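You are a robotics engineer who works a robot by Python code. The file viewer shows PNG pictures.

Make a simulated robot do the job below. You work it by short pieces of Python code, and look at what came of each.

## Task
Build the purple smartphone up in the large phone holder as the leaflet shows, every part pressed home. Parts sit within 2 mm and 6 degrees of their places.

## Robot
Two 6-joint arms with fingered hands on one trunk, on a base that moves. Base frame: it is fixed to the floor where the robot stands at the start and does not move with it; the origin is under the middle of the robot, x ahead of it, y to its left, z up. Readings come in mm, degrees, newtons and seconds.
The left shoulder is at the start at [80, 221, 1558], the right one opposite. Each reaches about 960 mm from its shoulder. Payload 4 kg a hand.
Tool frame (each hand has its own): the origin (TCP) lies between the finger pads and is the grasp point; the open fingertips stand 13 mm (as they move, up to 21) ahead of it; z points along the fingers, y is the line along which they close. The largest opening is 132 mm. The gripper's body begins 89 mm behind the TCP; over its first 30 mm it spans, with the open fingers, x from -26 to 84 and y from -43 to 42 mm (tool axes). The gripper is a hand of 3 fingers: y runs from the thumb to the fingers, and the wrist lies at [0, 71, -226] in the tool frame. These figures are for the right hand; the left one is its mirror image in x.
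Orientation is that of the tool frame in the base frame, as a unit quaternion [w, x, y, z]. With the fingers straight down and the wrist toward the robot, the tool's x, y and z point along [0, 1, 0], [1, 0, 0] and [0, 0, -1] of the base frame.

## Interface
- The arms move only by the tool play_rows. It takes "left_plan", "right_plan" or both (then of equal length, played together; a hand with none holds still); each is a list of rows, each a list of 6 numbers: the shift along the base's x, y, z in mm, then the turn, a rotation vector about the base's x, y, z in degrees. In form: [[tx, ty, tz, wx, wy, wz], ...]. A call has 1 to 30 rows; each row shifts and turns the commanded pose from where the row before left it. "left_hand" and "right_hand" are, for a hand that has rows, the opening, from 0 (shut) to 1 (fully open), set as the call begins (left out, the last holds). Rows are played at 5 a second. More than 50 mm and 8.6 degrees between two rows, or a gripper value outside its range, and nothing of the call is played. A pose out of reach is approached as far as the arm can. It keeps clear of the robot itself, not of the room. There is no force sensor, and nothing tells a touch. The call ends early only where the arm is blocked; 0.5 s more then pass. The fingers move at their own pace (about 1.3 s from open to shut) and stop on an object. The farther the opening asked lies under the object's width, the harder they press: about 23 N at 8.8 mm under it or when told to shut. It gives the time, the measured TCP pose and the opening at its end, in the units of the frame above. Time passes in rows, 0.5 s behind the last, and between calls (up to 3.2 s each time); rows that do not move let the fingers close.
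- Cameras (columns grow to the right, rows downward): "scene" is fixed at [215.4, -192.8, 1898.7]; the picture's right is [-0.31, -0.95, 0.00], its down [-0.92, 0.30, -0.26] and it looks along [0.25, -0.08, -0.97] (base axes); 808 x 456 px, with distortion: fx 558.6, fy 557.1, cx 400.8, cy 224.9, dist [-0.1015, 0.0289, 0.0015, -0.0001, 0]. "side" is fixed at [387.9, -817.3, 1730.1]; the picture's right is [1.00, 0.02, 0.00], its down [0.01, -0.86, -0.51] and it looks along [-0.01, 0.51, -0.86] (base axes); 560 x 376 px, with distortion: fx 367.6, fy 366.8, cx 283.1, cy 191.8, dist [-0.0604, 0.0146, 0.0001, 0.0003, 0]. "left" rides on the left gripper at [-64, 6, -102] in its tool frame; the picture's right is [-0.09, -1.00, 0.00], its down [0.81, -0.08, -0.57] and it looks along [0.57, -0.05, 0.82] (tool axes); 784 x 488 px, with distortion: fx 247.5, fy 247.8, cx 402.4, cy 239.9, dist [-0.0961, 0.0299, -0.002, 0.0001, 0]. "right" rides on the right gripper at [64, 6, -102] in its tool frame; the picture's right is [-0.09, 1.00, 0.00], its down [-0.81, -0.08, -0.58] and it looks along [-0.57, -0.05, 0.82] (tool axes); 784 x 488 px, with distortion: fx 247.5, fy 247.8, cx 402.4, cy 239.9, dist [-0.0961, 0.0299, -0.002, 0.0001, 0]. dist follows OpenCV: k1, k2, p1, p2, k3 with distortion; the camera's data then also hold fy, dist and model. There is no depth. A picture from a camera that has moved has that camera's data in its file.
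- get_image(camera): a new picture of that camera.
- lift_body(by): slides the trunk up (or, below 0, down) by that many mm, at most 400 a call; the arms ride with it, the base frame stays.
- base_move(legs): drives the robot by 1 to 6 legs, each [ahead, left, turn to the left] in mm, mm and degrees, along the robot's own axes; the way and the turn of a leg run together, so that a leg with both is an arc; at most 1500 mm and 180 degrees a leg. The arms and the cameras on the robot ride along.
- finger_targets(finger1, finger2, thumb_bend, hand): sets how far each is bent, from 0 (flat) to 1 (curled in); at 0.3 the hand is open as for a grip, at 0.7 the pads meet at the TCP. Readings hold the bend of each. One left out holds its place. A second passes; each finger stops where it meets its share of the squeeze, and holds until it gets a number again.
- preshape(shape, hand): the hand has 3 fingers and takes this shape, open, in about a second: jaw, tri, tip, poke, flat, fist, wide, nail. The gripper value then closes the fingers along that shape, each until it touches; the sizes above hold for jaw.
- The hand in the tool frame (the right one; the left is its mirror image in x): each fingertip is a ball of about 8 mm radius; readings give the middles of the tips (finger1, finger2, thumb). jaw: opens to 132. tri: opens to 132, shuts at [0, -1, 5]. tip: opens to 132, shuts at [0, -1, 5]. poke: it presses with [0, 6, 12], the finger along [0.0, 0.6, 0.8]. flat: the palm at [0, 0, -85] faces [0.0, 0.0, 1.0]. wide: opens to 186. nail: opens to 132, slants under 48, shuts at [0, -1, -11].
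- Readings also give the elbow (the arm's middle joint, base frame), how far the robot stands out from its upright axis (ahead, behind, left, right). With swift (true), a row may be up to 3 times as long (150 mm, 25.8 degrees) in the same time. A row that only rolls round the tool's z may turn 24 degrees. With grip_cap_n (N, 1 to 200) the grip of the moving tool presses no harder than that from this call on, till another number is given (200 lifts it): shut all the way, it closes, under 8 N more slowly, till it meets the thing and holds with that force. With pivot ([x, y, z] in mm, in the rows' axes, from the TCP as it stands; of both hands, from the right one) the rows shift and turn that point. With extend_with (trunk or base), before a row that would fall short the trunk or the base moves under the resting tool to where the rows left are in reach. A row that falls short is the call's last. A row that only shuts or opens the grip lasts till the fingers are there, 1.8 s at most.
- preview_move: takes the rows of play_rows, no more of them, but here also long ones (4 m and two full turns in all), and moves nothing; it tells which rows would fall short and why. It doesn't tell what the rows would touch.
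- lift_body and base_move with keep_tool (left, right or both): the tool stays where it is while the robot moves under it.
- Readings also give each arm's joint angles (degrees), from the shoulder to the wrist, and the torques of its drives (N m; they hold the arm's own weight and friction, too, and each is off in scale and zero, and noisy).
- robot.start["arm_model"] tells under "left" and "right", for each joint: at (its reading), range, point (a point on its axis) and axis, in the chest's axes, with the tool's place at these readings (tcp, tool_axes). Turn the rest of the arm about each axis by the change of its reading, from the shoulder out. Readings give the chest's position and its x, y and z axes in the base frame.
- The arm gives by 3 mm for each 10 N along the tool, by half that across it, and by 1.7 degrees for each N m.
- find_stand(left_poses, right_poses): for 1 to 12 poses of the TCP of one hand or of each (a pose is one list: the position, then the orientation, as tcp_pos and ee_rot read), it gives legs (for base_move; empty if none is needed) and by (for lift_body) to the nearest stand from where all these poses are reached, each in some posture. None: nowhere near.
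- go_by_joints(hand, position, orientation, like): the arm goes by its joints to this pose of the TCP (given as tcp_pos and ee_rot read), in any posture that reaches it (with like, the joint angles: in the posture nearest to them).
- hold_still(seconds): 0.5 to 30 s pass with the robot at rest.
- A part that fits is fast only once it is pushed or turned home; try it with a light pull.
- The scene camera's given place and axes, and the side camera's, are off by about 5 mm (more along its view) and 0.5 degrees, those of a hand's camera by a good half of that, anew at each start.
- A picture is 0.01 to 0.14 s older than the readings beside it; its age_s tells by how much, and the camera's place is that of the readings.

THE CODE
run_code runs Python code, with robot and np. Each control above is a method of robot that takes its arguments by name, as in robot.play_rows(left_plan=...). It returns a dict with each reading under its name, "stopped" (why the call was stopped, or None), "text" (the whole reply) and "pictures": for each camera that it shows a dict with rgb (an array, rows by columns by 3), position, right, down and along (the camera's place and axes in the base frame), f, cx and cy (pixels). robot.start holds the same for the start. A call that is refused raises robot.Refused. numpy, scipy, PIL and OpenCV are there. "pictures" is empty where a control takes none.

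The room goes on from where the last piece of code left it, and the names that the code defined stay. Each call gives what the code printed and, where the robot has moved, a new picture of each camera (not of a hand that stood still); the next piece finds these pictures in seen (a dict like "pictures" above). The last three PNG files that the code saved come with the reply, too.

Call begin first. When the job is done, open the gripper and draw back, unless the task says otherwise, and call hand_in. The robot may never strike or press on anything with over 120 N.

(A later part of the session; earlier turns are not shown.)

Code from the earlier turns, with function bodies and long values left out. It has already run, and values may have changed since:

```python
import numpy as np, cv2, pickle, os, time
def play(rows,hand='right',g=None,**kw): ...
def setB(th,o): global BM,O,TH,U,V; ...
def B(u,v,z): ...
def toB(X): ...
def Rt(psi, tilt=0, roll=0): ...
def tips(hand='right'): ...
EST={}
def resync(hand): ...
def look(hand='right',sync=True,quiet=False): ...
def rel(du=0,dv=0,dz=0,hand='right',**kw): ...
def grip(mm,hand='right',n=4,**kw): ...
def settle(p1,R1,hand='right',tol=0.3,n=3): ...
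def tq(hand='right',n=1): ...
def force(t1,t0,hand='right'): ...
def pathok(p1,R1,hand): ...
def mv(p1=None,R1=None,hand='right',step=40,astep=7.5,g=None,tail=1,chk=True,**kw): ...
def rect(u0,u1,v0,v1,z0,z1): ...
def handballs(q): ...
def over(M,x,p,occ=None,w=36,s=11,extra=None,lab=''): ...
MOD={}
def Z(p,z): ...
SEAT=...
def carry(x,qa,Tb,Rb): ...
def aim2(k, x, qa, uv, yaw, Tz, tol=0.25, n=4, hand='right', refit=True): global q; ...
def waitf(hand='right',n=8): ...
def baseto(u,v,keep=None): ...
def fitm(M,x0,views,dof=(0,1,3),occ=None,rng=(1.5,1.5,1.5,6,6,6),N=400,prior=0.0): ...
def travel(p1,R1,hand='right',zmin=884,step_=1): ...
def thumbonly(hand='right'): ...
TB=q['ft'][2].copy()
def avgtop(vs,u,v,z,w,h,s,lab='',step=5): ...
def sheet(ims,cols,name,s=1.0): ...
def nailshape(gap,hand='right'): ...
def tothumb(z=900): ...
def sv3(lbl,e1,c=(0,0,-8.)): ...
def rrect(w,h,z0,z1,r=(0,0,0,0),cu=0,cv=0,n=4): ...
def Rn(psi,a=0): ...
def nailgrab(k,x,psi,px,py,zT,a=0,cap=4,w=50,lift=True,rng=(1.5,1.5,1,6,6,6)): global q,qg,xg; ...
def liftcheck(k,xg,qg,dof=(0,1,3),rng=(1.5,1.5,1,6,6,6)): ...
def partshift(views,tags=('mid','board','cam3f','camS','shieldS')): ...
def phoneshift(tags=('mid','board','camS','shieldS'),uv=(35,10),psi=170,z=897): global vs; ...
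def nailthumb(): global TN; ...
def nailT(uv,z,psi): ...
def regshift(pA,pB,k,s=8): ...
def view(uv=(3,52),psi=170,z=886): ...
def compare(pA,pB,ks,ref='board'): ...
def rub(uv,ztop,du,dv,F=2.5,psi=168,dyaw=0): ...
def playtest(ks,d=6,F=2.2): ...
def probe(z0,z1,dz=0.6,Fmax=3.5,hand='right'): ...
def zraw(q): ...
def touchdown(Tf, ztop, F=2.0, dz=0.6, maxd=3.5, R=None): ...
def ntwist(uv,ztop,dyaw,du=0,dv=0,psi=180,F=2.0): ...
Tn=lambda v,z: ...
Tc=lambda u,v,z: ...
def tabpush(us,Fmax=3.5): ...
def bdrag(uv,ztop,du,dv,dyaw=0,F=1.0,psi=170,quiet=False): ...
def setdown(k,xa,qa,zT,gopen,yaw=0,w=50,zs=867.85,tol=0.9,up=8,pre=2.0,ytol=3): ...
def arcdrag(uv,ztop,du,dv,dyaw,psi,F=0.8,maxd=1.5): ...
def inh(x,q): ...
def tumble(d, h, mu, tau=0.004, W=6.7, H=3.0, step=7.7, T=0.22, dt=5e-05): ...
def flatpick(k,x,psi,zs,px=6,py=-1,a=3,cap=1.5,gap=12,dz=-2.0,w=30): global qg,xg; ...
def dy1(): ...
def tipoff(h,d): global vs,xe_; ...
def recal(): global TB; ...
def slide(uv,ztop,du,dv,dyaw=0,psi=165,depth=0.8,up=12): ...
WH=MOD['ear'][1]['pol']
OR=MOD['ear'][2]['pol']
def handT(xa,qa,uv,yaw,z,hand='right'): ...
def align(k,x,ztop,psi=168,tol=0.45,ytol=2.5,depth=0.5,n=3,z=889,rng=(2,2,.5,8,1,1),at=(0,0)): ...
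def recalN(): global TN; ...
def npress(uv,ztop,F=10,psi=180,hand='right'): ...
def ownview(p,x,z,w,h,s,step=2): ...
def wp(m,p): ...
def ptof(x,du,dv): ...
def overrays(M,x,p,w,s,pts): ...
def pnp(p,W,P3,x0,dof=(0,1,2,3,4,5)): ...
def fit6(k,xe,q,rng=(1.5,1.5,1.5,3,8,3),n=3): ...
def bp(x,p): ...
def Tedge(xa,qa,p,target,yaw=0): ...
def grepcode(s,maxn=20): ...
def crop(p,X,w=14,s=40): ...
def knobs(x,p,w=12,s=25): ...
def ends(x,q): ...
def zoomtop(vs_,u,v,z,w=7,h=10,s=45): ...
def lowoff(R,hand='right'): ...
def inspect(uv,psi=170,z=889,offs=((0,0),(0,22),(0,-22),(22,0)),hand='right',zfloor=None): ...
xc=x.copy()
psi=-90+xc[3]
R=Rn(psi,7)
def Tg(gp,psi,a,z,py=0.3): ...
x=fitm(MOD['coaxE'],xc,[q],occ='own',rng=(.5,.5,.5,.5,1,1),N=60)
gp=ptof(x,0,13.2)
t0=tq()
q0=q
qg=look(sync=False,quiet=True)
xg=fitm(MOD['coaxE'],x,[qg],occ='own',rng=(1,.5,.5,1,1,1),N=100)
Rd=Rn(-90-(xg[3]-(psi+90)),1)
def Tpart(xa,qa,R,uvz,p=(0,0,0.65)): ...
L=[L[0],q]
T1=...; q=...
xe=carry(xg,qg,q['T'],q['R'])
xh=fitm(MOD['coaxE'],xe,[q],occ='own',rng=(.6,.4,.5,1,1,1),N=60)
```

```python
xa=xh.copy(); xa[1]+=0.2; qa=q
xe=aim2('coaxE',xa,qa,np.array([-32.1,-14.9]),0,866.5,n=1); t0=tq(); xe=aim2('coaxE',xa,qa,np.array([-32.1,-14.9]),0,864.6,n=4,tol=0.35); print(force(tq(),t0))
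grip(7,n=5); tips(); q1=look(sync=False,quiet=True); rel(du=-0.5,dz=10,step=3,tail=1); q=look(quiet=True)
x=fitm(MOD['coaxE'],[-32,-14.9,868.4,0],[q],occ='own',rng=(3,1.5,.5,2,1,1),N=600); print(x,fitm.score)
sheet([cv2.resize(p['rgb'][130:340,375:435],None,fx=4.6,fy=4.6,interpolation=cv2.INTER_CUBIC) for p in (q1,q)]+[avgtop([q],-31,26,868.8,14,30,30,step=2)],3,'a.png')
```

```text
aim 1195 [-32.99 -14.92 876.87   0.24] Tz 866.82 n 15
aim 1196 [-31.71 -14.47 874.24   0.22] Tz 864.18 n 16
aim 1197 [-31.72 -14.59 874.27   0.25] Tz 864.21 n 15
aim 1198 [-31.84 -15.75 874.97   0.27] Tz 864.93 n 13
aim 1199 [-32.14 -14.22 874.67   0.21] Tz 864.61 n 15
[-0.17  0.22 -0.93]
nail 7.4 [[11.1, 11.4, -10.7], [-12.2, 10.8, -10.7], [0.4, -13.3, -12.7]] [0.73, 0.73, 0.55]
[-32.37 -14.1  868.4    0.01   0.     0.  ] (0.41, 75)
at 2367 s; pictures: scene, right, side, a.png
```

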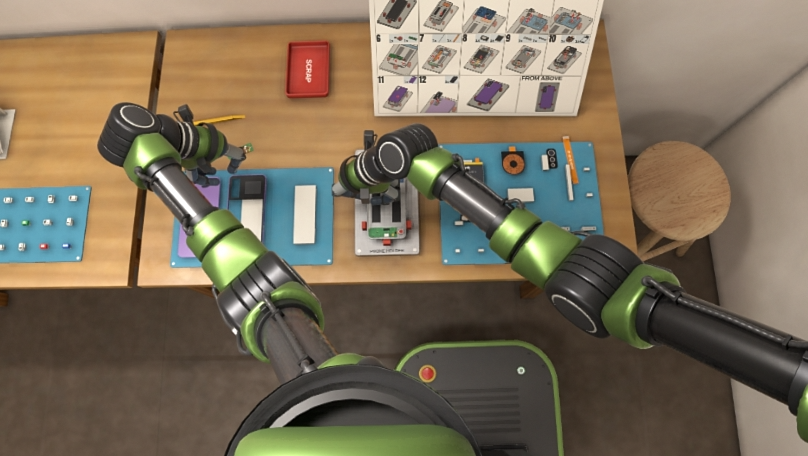

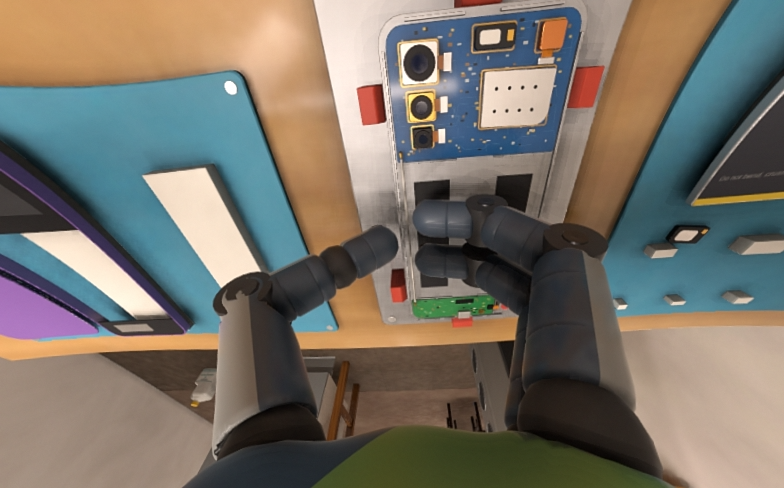

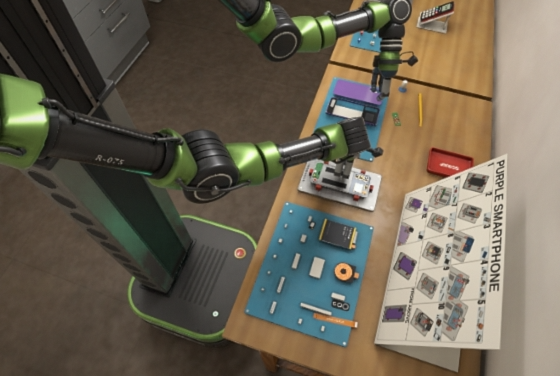

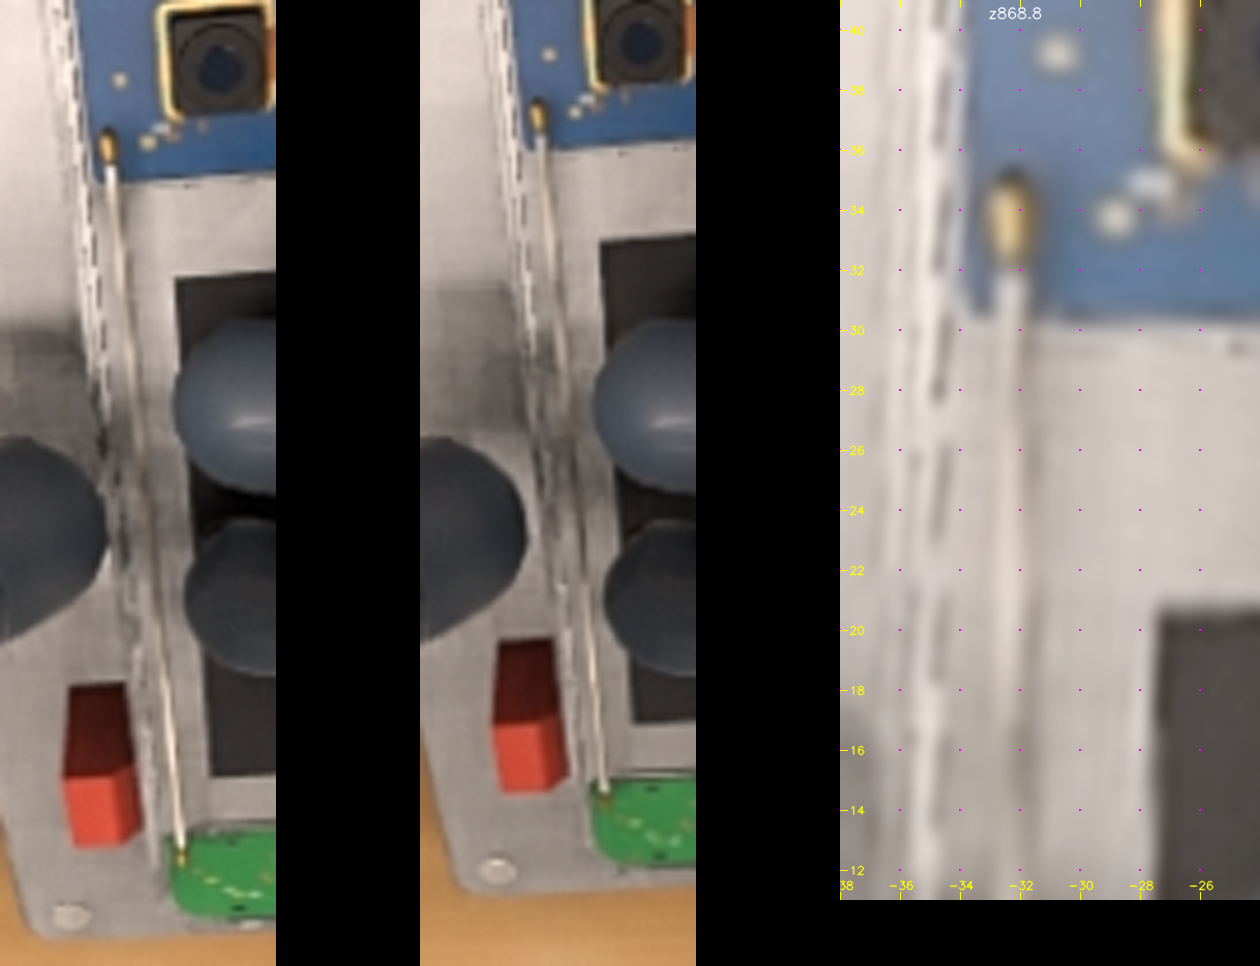

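```python
tothumb(); baseto(130,-478,keep='both'); look(quiet=True)
def coaxlook():
    global VX
    VX=inspect((-33,-15),psi=-90,z=886,offs=((0,40),(0,-48)),zfloor=873.5)
    return [avgtop([VX[0]],-32,30,868.8,14,18,34,step=2),avgtop([VX[1]],-32,-60,868.8,14,18,34,step=2)]
i0=coaxlook()
slide((-31.7,-15),870.45,-2.0,0,psi=-90,depth=0.45)
i1=coaxlook(); sheet(i0+i1,4,'a.png')
```

```text
fingers 144.7 [[12.5, 102.4, -12.1], [-11.6, 102.1, -12.0], [0.1, -55.4, 4.8]] [0.01, 0.0, 0.42]
TB [  0.   -55.2    4.12] [  0.  -55.1   4.3] [  0.1 -55.4   4.8]
chest [ 130.72 -479.37 1491.8 ]
  slide [-31.91 -14.85 869.84] -> [-33.42 -15.09 869.88]
at 2389 s; pictures: scene, right, side, a.png
```

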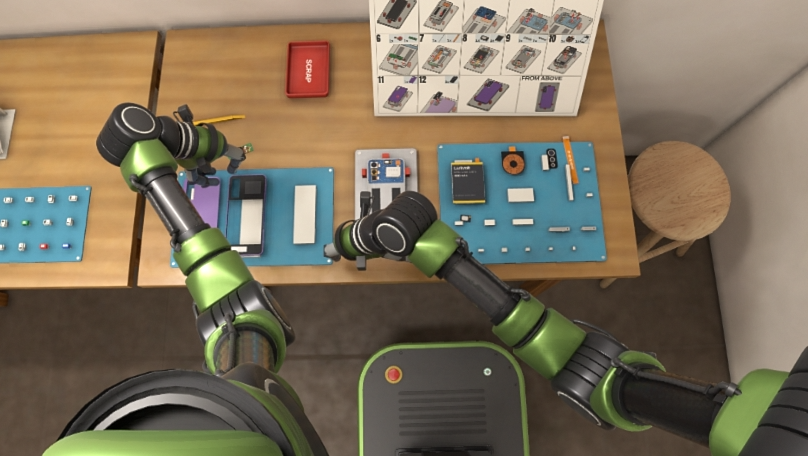

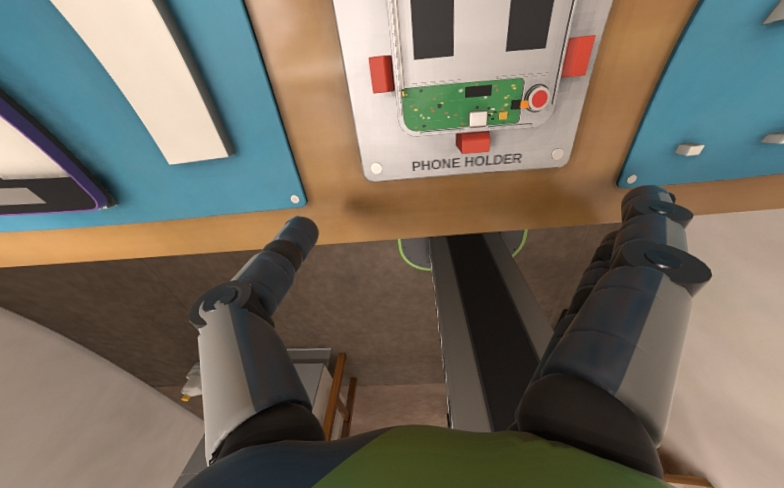

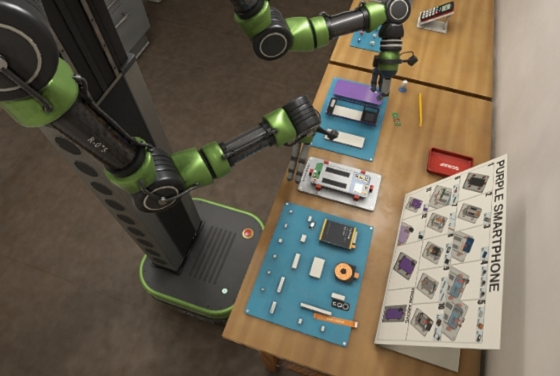

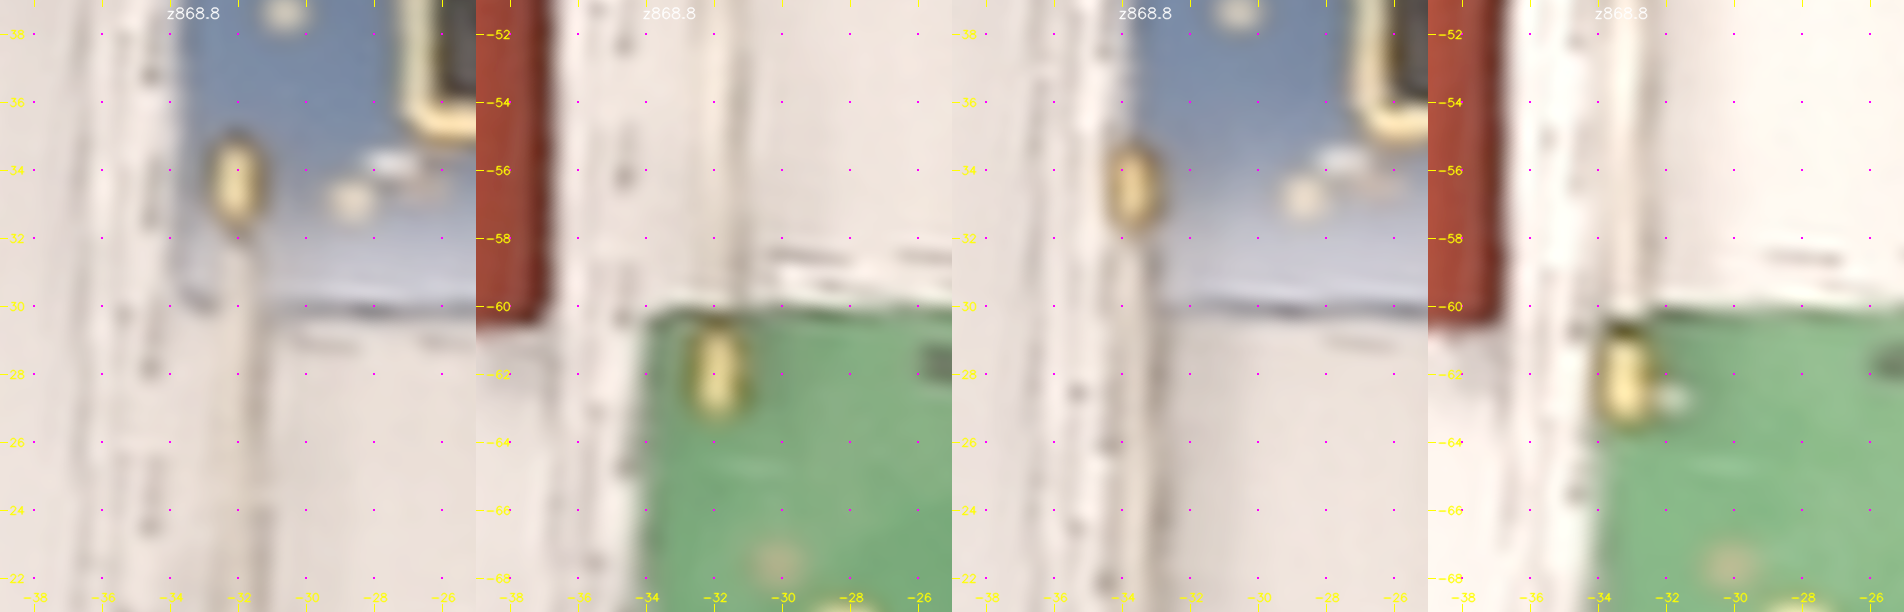

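```python
def ballT(uv,z,R): return B(uv[0],uv[1],z+8.7)-R@TB
def ballpos(q): return toB(q['T']+q['R']@TB)-[0,0,8.7]
def stroke(uv,z,du,dv,R,pre=2.0,step=0.6,up=10,hi=9):
    mv(ballT(uv,z+hi,R),R,step=25,tail=1); look(quiet=True); mv(ballT(uv,z+pre,R),R,step=4,tail=2); look(quiet=True); mv(ballT(uv,z+pre,R),R,tail=1); look(quiet=True)
    mv(ballT(uv,z,R),R,step=0.7,tail=2); q0=look(sync=False,quiet=True); mv(ballT((uv[0]+du,uv[1]+dv),z,R),R,step=step,tail=2); q1=look(sync=False,quiet=True)
    print('stroke',ballpos(q0),'->',ballpos(q1)); rel(dz=up,step=4,tail=0); return q0,q1
rel(dz=6,tail=0); mv(B(20,-15,895),Rn(-90,8),step=25)
stroke((-30.6,-15),869.55,2.6,0,Rn(-90,8))
i1=coaxlook(); sheet(i1,4,'a.png')
```

```text
stroke [-30.82 -14.72 869.97] -> [-27.71 -15.14 869.16]
at 2401 s; pictures: scene, side, a.png
```

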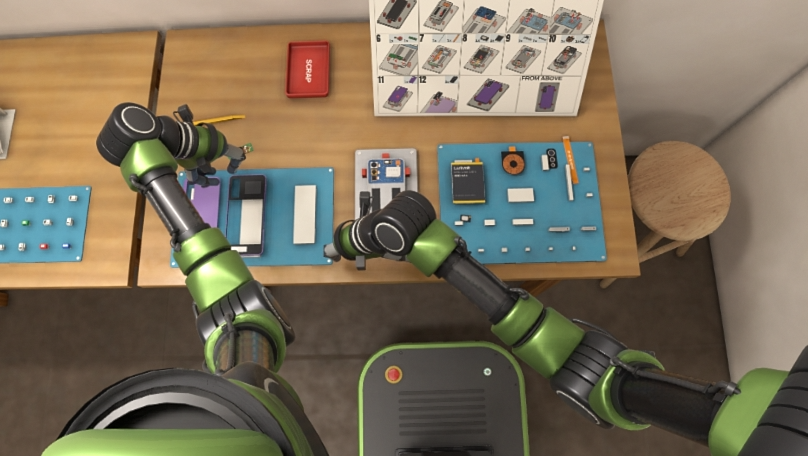

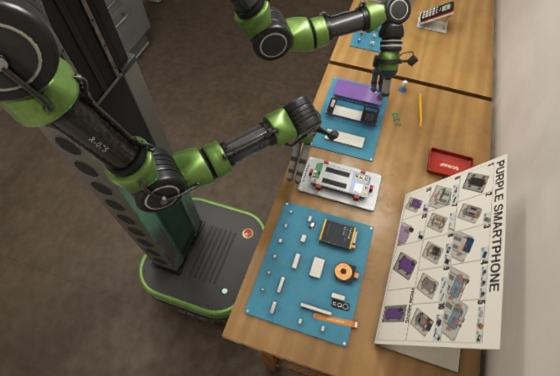

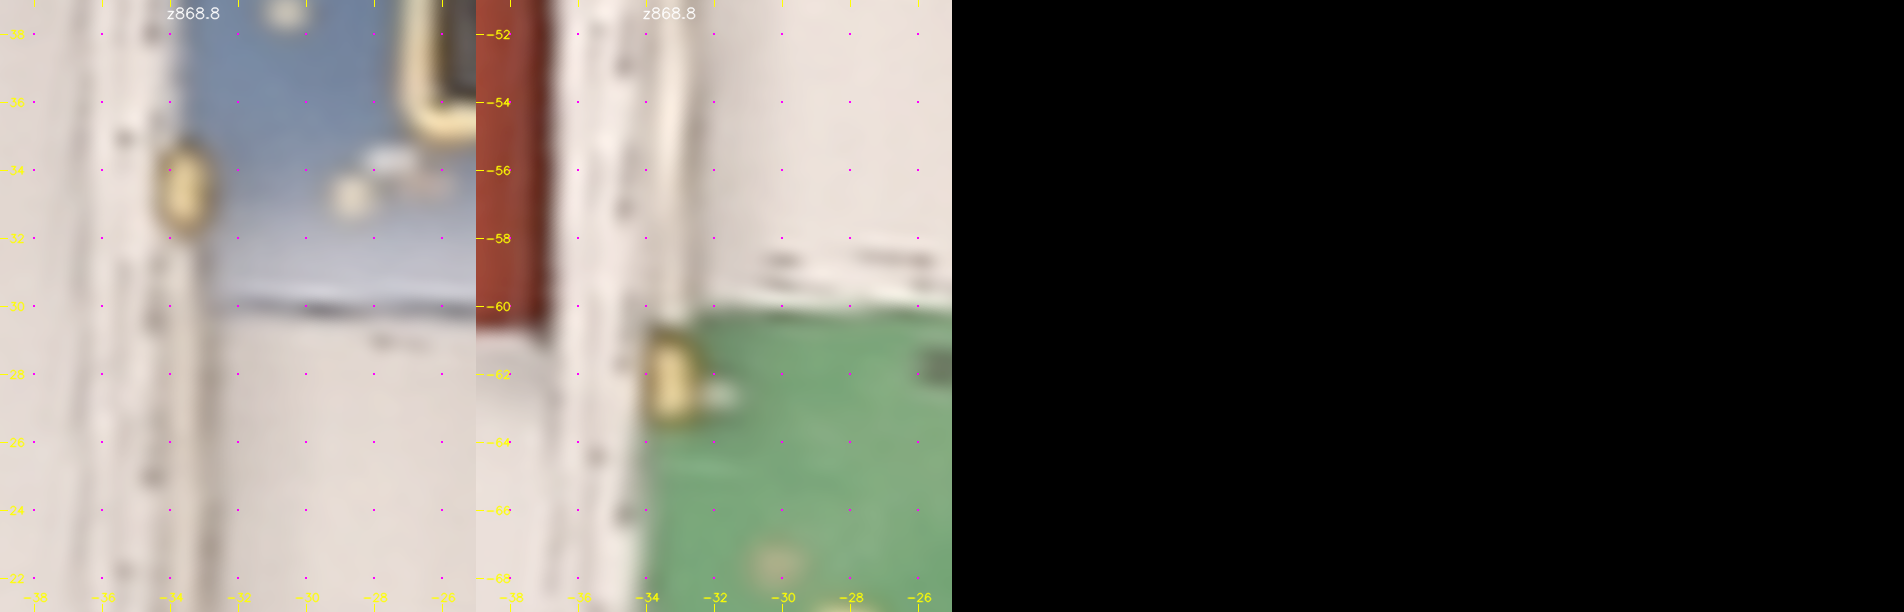

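```python
rel(dz=6,tail=0); mv(B(20,-15,895),Rn(-90,8),step=25)
stroke((-31.0,-15),868.9,2.6,0,Rn(-90,8))
i1=coaxlook(); sheet(i1,2,'a.png')
```

```text
stroke [-30.17 -15.17 868.84] -> [-28.18 -14.54 868.68]
at 2413 s; pictures: scene, side, a.png
```

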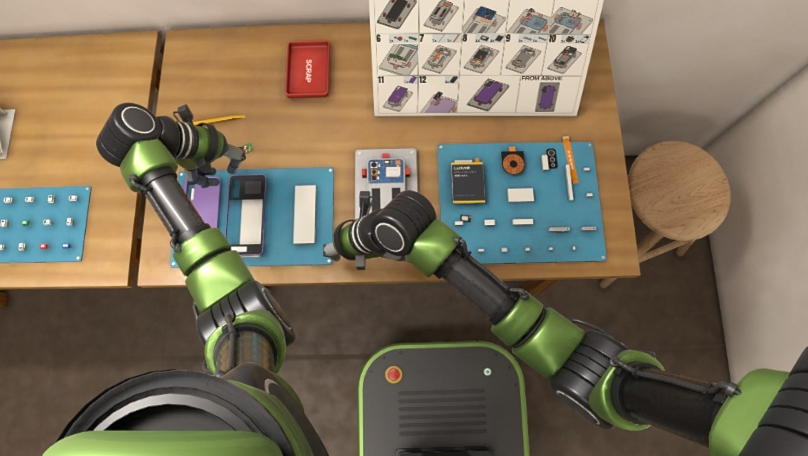

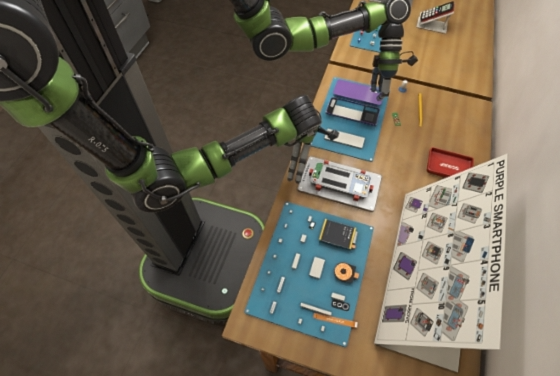

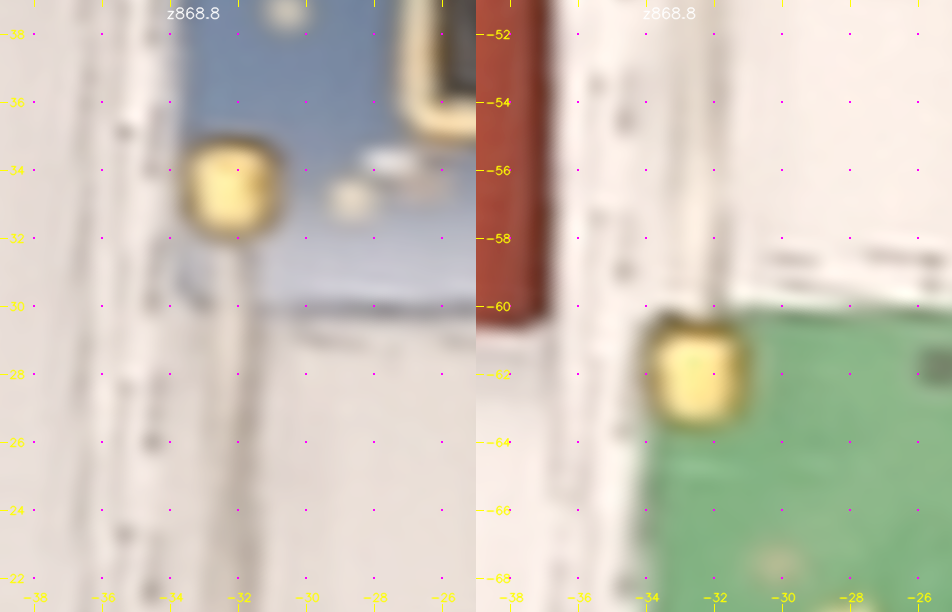

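```python
SEAT['coax']=np.array([-32.6,-14.7,867.85,0,0,0])
def coaxfit():
    out=[]
    for p,v_ in zip(VX,(33.3,-62.4)):
        M=[wp(rrect(2.7,3,0.9,1.0,r=(.7,)*4,n=2),[.7,.5,-.5])]; M[0]['z0']=0.99
        out.append(fitm(M,[-32.6,v_,867.85,0],[p],dof=(0,1),rng=(1.5,1.5,1,1,1,1),N=60)[:2])
    print('knobs',out); return out
coaxfit()
rel(dz=6,tail=0); mv(B(20,-15,895),Rn(-90,8),step=25)
stroke((-32.0,-8),868.6,-1.1,-0.3,Rn(-90,8))
i1=coaxlook(); coaxfit(); sheet(i1,2,'a.png')
```

```text
knobs [array([-32.08,  33.6 ]), array([-32.32, -62.17])]
stroke [-31.67  -8.08 868.51] -> [-32.6   -8.23 868.75]
knobs [array([-32.8 ,  33.25]), array([-32.94, -62.26])]
at 2424 s; pictures: scene, side, a.png
```

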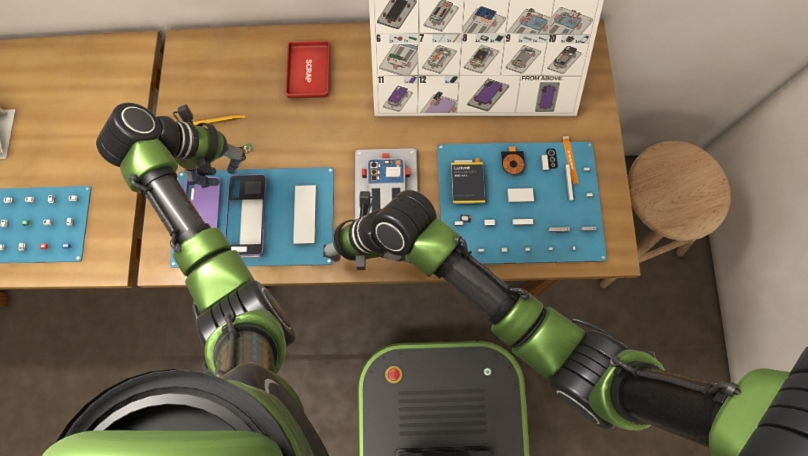

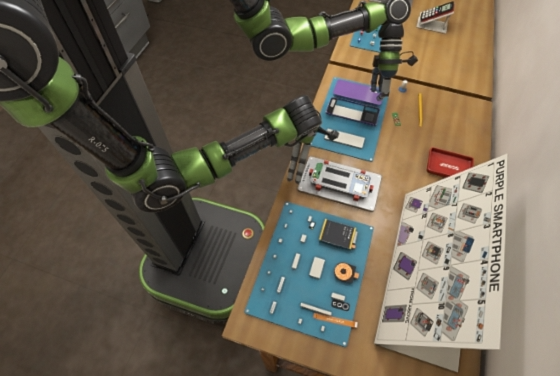

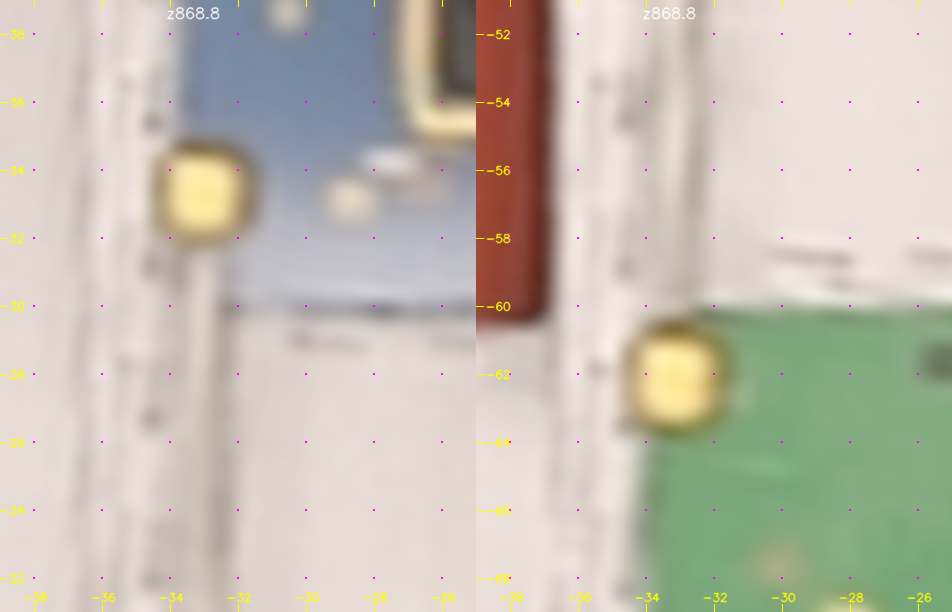

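```python
rel(dz=10,tail=0); mv(B(200,20,905),Rt(-90),step=35); nailshape(14)
VF2=inspect((374,80),psi=-84,z=864,offs=((0,-25),(0,15),(0,50),(22,45),(-20,45)))
print([p['n'] for p in VF2])
MOD['flex']=[wp(rect(-6.5,6.5,-43,43.5,0.25,0.3),OR),wp(rect(-5.65,5.65,-51.5,-44.5,2.0,2.3),OR),wp(rect(-6.2,6.2,47,52,2.0,2.3),WH)]
x=fitm(MOD['flex'],[374,80,844.2,6],VF2,occ='own',rng=(1.5,2,1,2,1,1)); print(x,fitm.score)
for j in range(3):
    xj=fitm(MOD['flex'][j:j+1],x,VF2,dof=(0,1,2) if j else (0,2,3),occ='own',rng=(.5,.7,1,.5,1,1),N=100); print(j,xj[:4],fitm.score)
sheet([over(MOD['flex'],x,VF2[i],handballs(VF2[i]),w=120,s=8) for i in (2,3)],2,'a.png')
```

```text
nail 13.1 [[12.5, 15.6, -11.2], [-11.9, 15.1, -11.1], [-0.9, -16.0, -11.2]] [0.71, 0.71, 0.52]
[8, 13, 13, 10, 18]
[373.94  79.65 844.2    5.45   0.     0.  ] (0.55, 627)
0 [373.9   79.65 842.6    5.6 ] (0.45, 327)
1 [373.75  80.27 844.88   5.45] (0.53, 161)
2 [373.91  79.65 844.     5.45] (0.85, 144)
at 2439 s; pictures: scene, right, side, a.png
```

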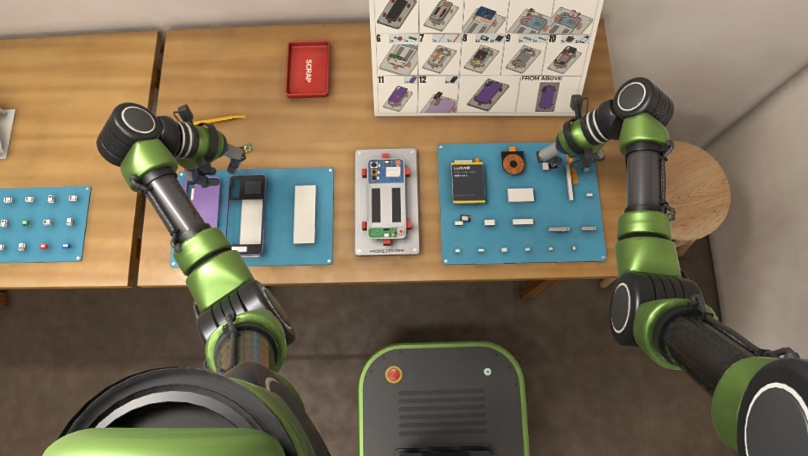

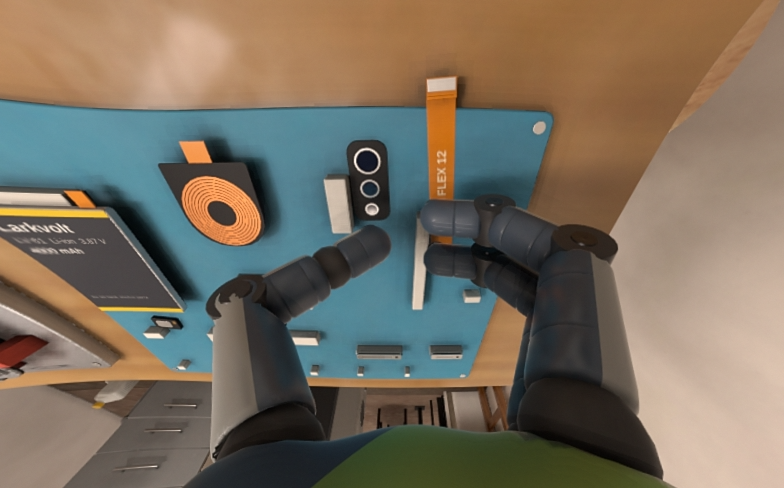

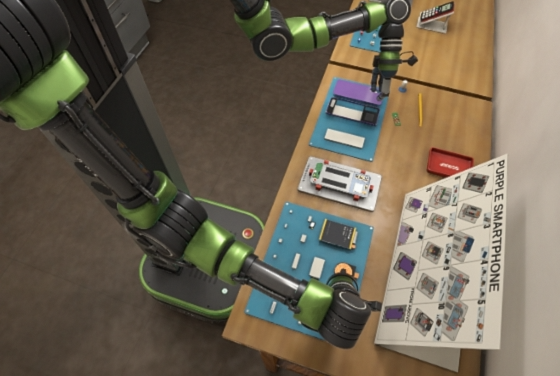

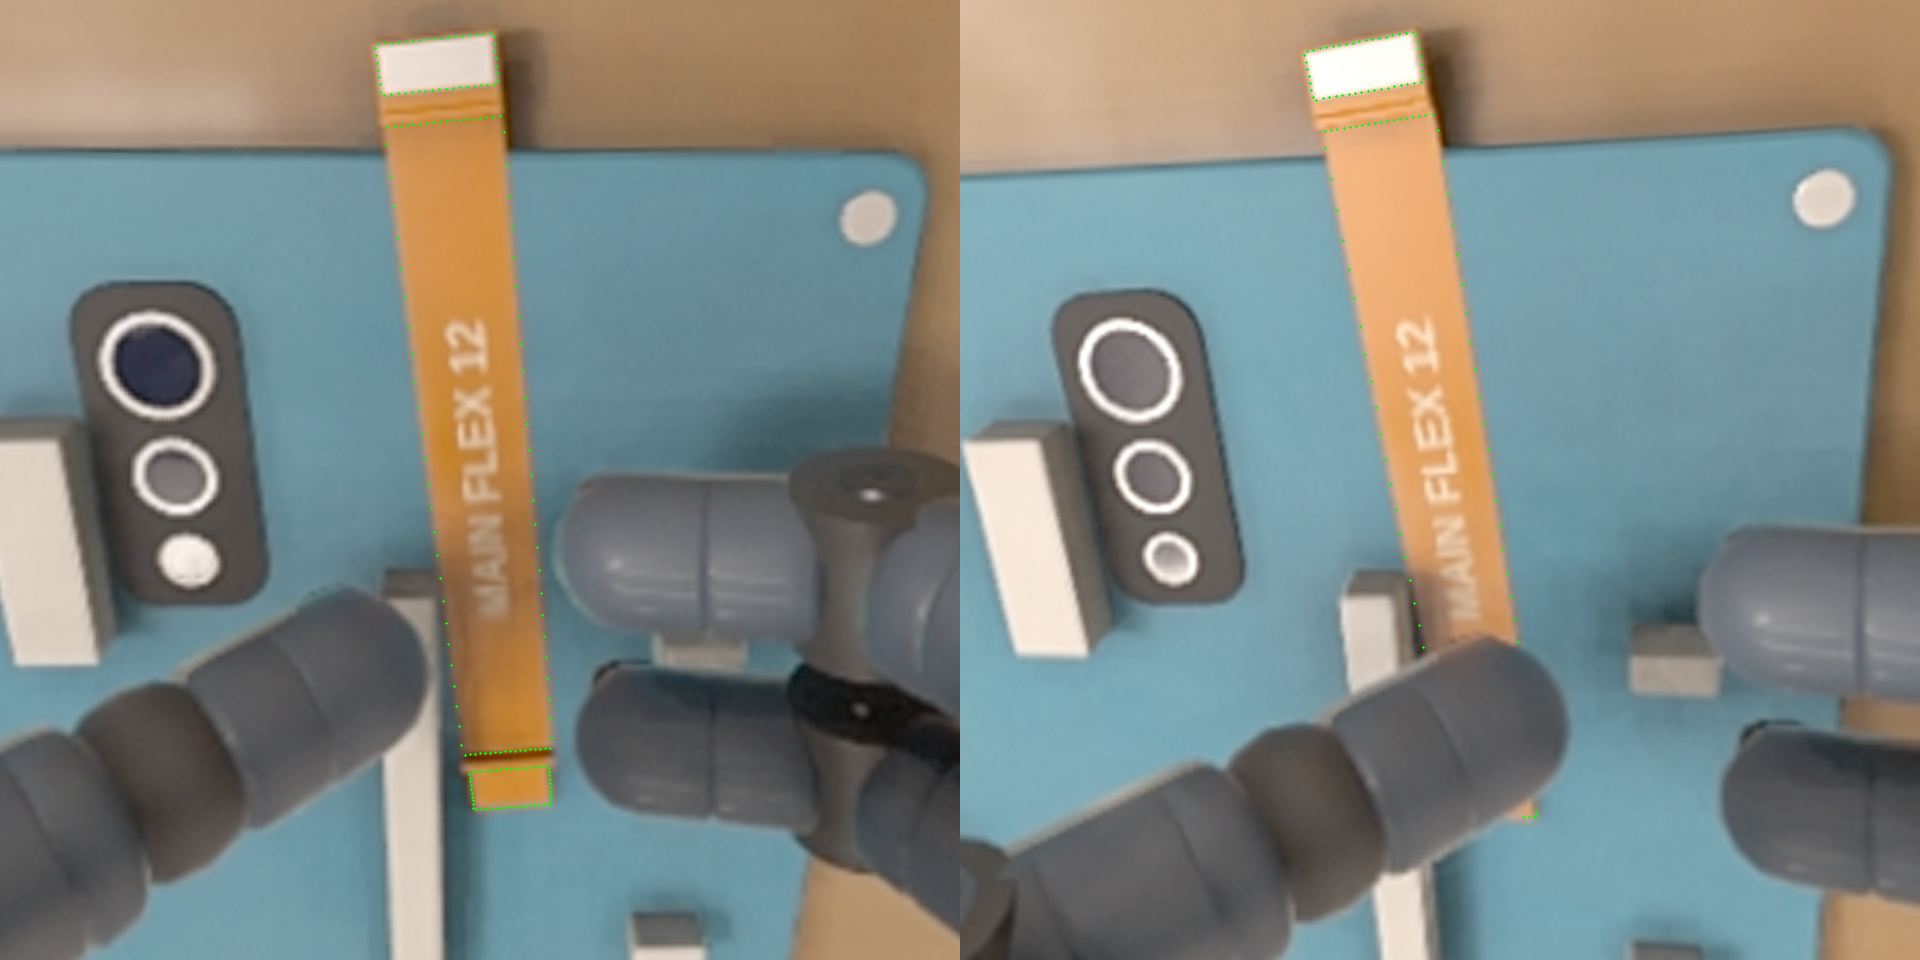

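```python
MOD['flex']=[wp(rect(-6.5,6.5,-43,43.5,0.25,0.3),OR),wp(rect(-5.65,5.65,-51.0,-44.0,2.6,2.9),OR),wp(rect(-6.2,6.2,47,52,1.9,2.1),WH)]
xf=x.copy(); psi=-90+xf[3]; R=Rn(psi,1); gp=ptof(xf,0,6); Tp=B(*gp,0)-Rt(psi)@np.array([0,-1.2,0])
mv(Z(Tp,862),R,step=15,tail=2); look(quiet=True); mv(Z(Tp,850),R,step=6,tail=2); q=look(); q=settle(Z(Tp,845),R,tol=0.4,n=3); t0=tq()
for z_ in (843,842,841,840,839):
    mv(Z(Tp,z_),R,step=1,tail=2); q=look(sync=False,quiet=True); print(z_,np.round(q['T'][2],2),force(tq(),t0),q['tips'])
x=fitm(MOD['flex'],xf,[q],occ='own',N=60); print(x,fitm.score)
sheet([over(MOD['flex'],x,q,handballs(q),w=110,s=10)],1,'a.png')
```

```text
look r 1239 T [374.38  85.76 849.93] dev [-0.18  0.03 -0.07] rot [ 0.1  -0.03  0.13] n 11 sz 0.13
settle r 1242 T [374.5   86.03 845.17] err [-0.06  0.29  0.17] rot [-0.04 -0.07  0.13] n 10 it 2
843 843.04 [ 0.21 -0.43  0.65] [[ 12.5  15.6 -11.2]
 [-11.9  15.1 -11.1]
 [ -0.7 -15.6 -11.5]]
842 842.05 [ 0.41 -0.44  0.28] [[ 12.5  15.6 -11.2]
 [-11.9  15.1 -11.1]
 [ -0.7 -15.6 -11.5]]
841 841.85 [ 0.14 -0.62  1.73] [[ 12.5  15.6 -11.2]
 [-11.9  15.1 -11.1]
 [ -0.7 -15.6 -11.5]]
840 842.09 [-0.52 -0.7   3.66] [[ 12.5  15.6 -11.2]
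 [-11.9  15.1 -11.1]
 [ -0.7 -15.6 -11.5]]
839 841.61 [ 0.41 -1.31  4.63] [[ 12.5  15.6 -11.2]
 [-11.9  15.1 -11.1]
 [ -0.2 -15.8 -13.3]]
[373.91  79.65 844.2    5.42   0.     0.  ] (0.59, 186)
at 2447 s; pictures: scene, right, side, a.png
```

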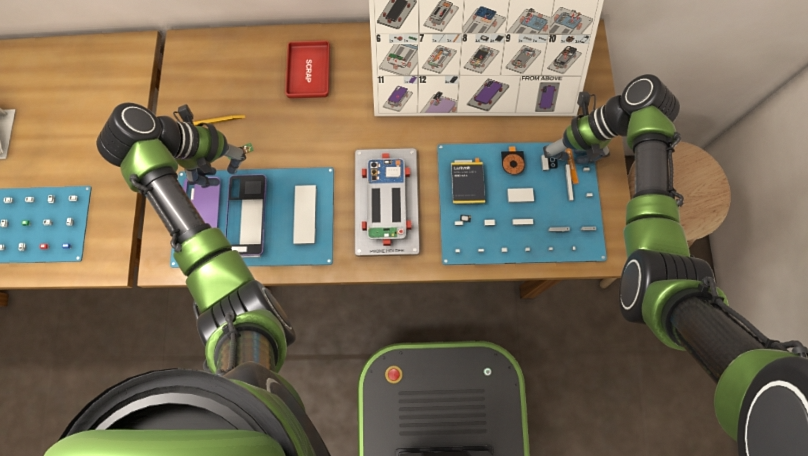

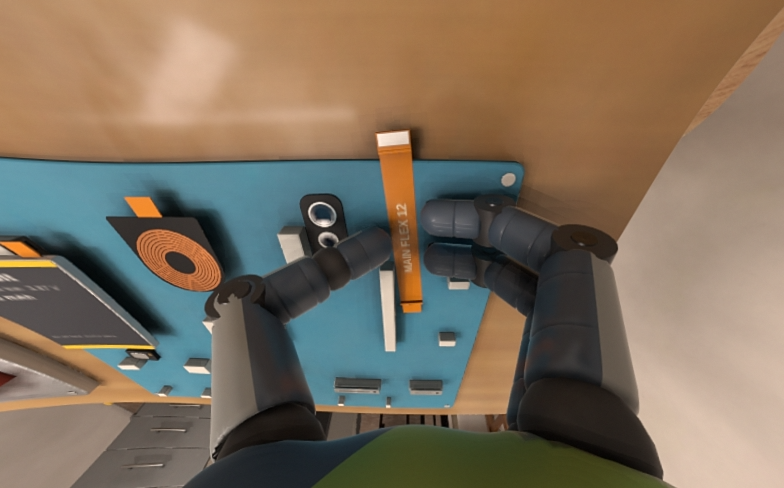

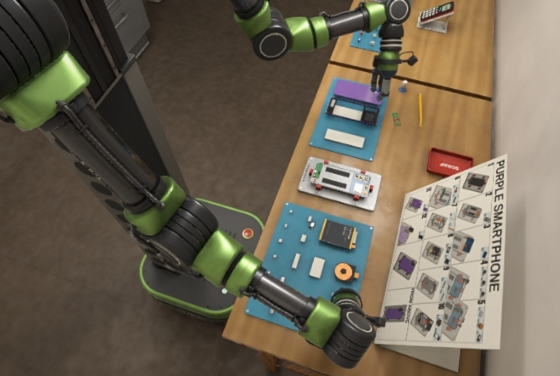

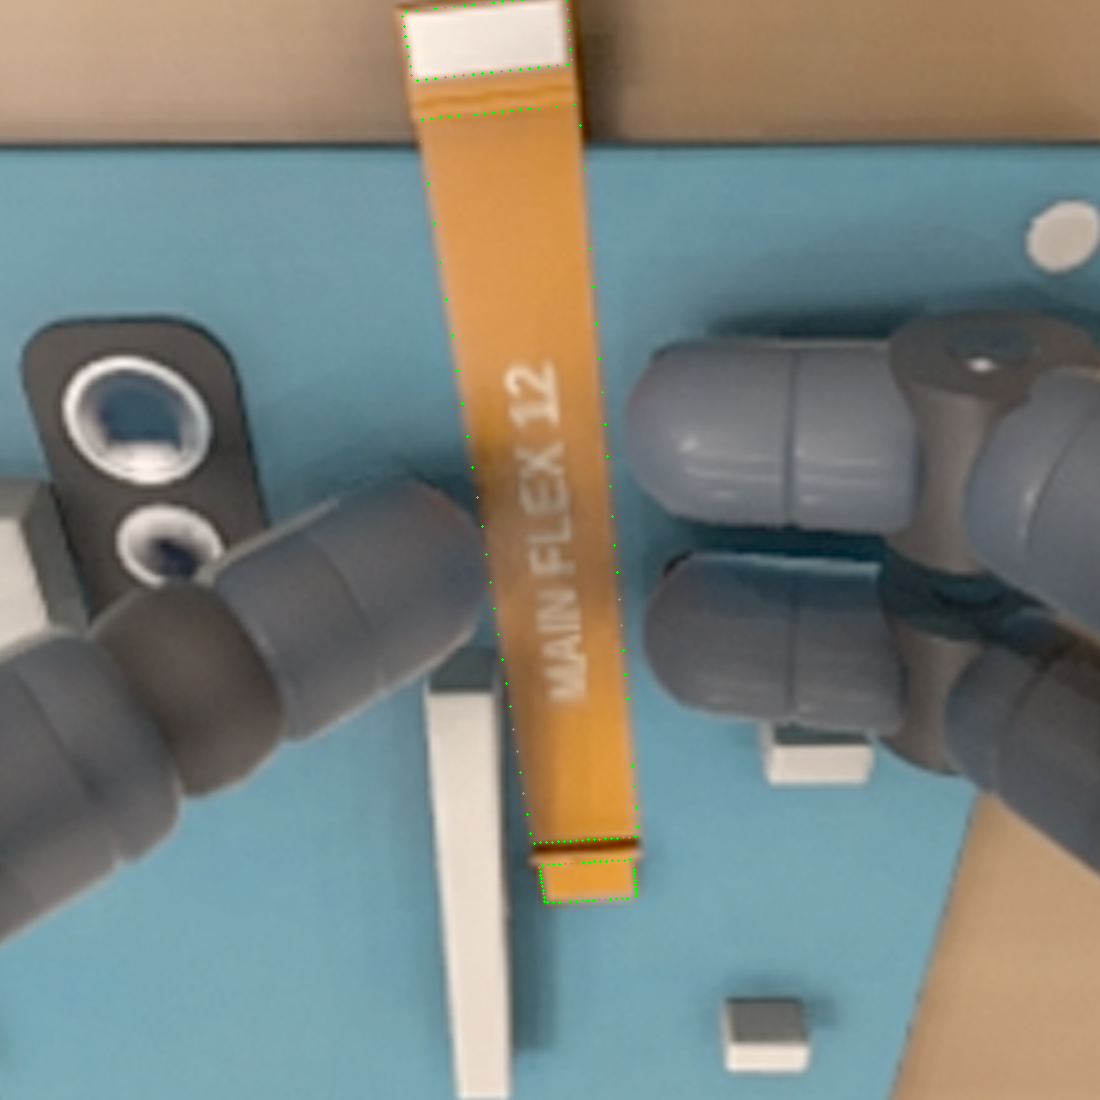

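```python
mv(Z(Tp,837.5),R,step=1,tail=2); q=look(sync=False,quiet=True); print(q['T'][2],force(tq(),t0))
grip(0,n=6,grip_cap_n=5); waitf(); q=look(sync=False,quiet=True); qg=q; print(q['T'][2],force(tq(),t0))
sheet([over(MOD['flex'],x,q,handballs(q),w=110,s=10)],1,'a.png')
```

```text
841.7315266171274 [-0.17 -2.19  8.08]
nail 0.1 [[12.0, 4.2, -12.5], [-12.2, 5.2, -12.5], [-0.3, -5.6, -14.1]] [0.76, 0.76, 0.59]
840.0356938195494 [-0.99  0.33  4.91]
at 2450 s; pictures: scene, right, side, a.png
```

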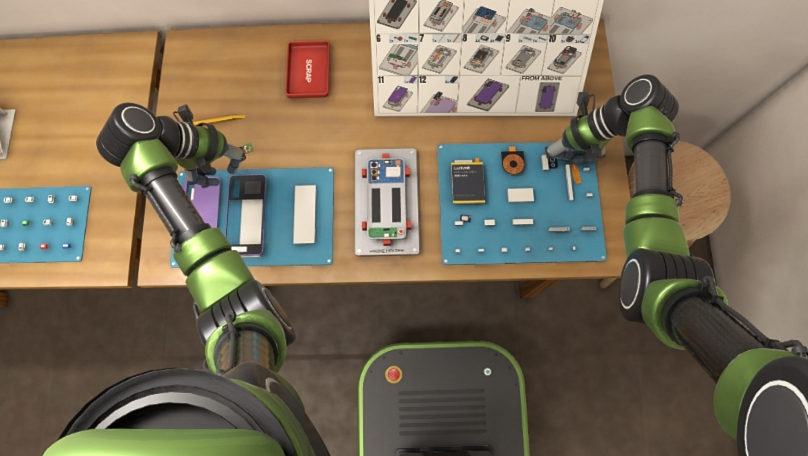

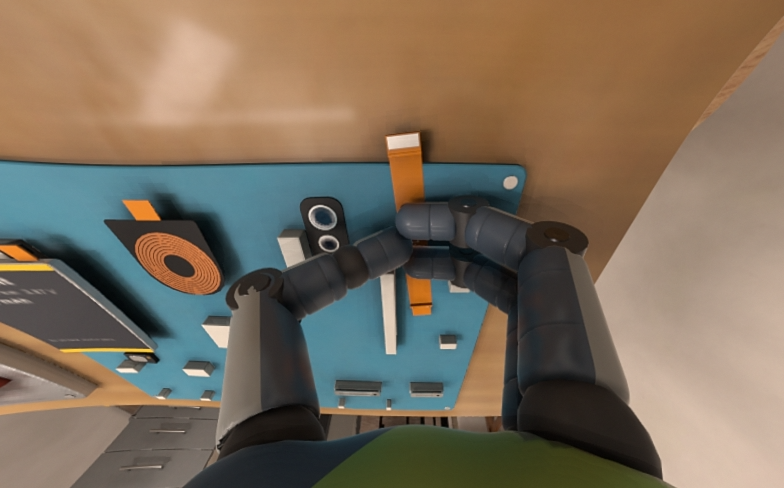

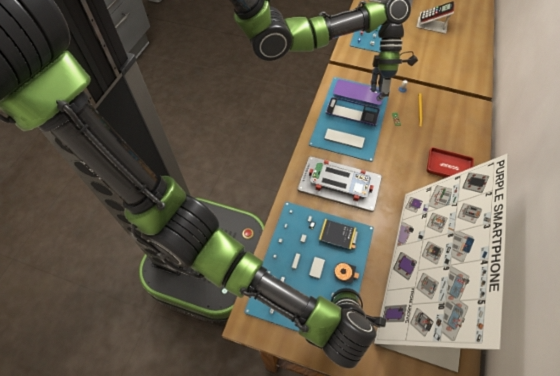

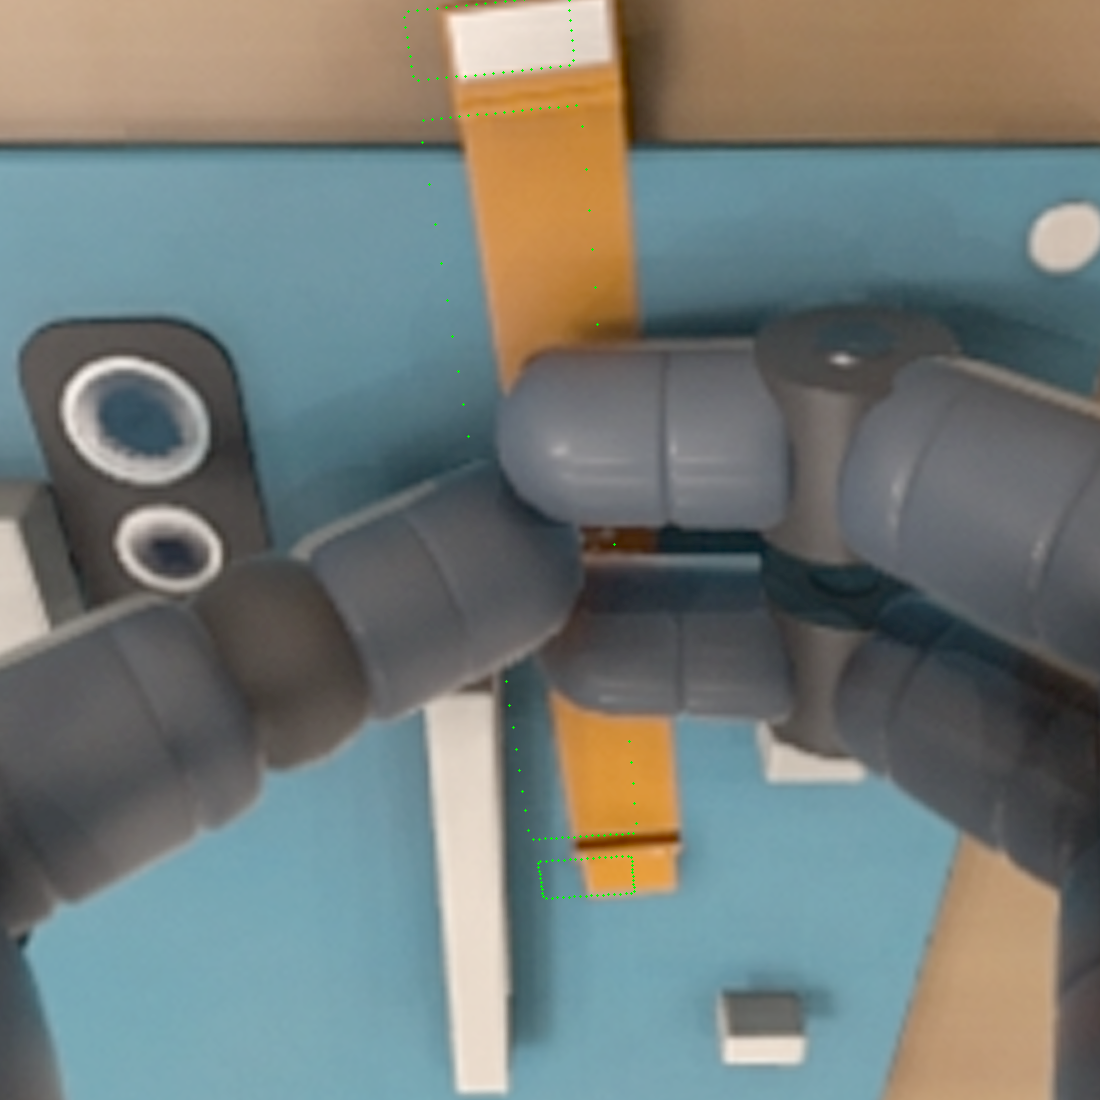

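```python
mv(Z(Tp,846),R,step=2,tail=1); q=look(quiet=True); grip(14,n=3,grip_cap_n=10); rel(dz=16,step=8); q=look(quiet=True)
x=fitm(MOD['flex'],xf+[4,0,0,0,0,0],[q],occ='own',rng=(3,2,1,3,1,1)); print(x,fitm.score)
mv(B(400,70,895),Rt(-90),step=20); thumbonly(); recal()
R8=Rn(-90,6); print(pathok(ballT((378,114),844,R8),R8,'right')[:4])
p0=ptof(x,0,1.5)
stroke(p0,843.8,-1,32.5,R8,step=2,up=25)
q=look(); x2=fitm(MOD['flex'],x+[-1,32,0,0,0,0],[q],occ='own',rng=(3,4,1,6,1,1),N=1500); print(x2,fitm.score)
sheet([over(MOD['flex'],x2,q,handballs(q),w=130,s=7)],1,'a.png')
```

```text
[379.21  79.32 844.2    6.8    0.     0.  ] (0.58, 173)
fingers 143.8 [[12.7, 103.1, -11.3], [-12.6, 102.2, -12.1], [-0.1, -55.4, 3.5]] [0.0, 0.0, 0.42]
TB [  0.   -55.     3.74] [  0.   -54.8    4.05] [ -0.1 -55.4   3.5]
(np.float64(16.202817545845974), np.float64(5.161416412603104e-13), np.float64(311.7087062586045), np.float64(53.91506068841335))
stroke [379.79  80.35 844.45] -> [378.82 112.25 844.47]
look r 1258 T [434.   112.27 875.93] dev [ 0.88 -1.04  0.46] rot [-0.01 -0.12  0.26] n 7 sz 0.27
[378.72 109.94 844.2    9.21   0.     0.  ] (0.51, 186)
at 2472 s; pictures: scene, right, side, a.png
```

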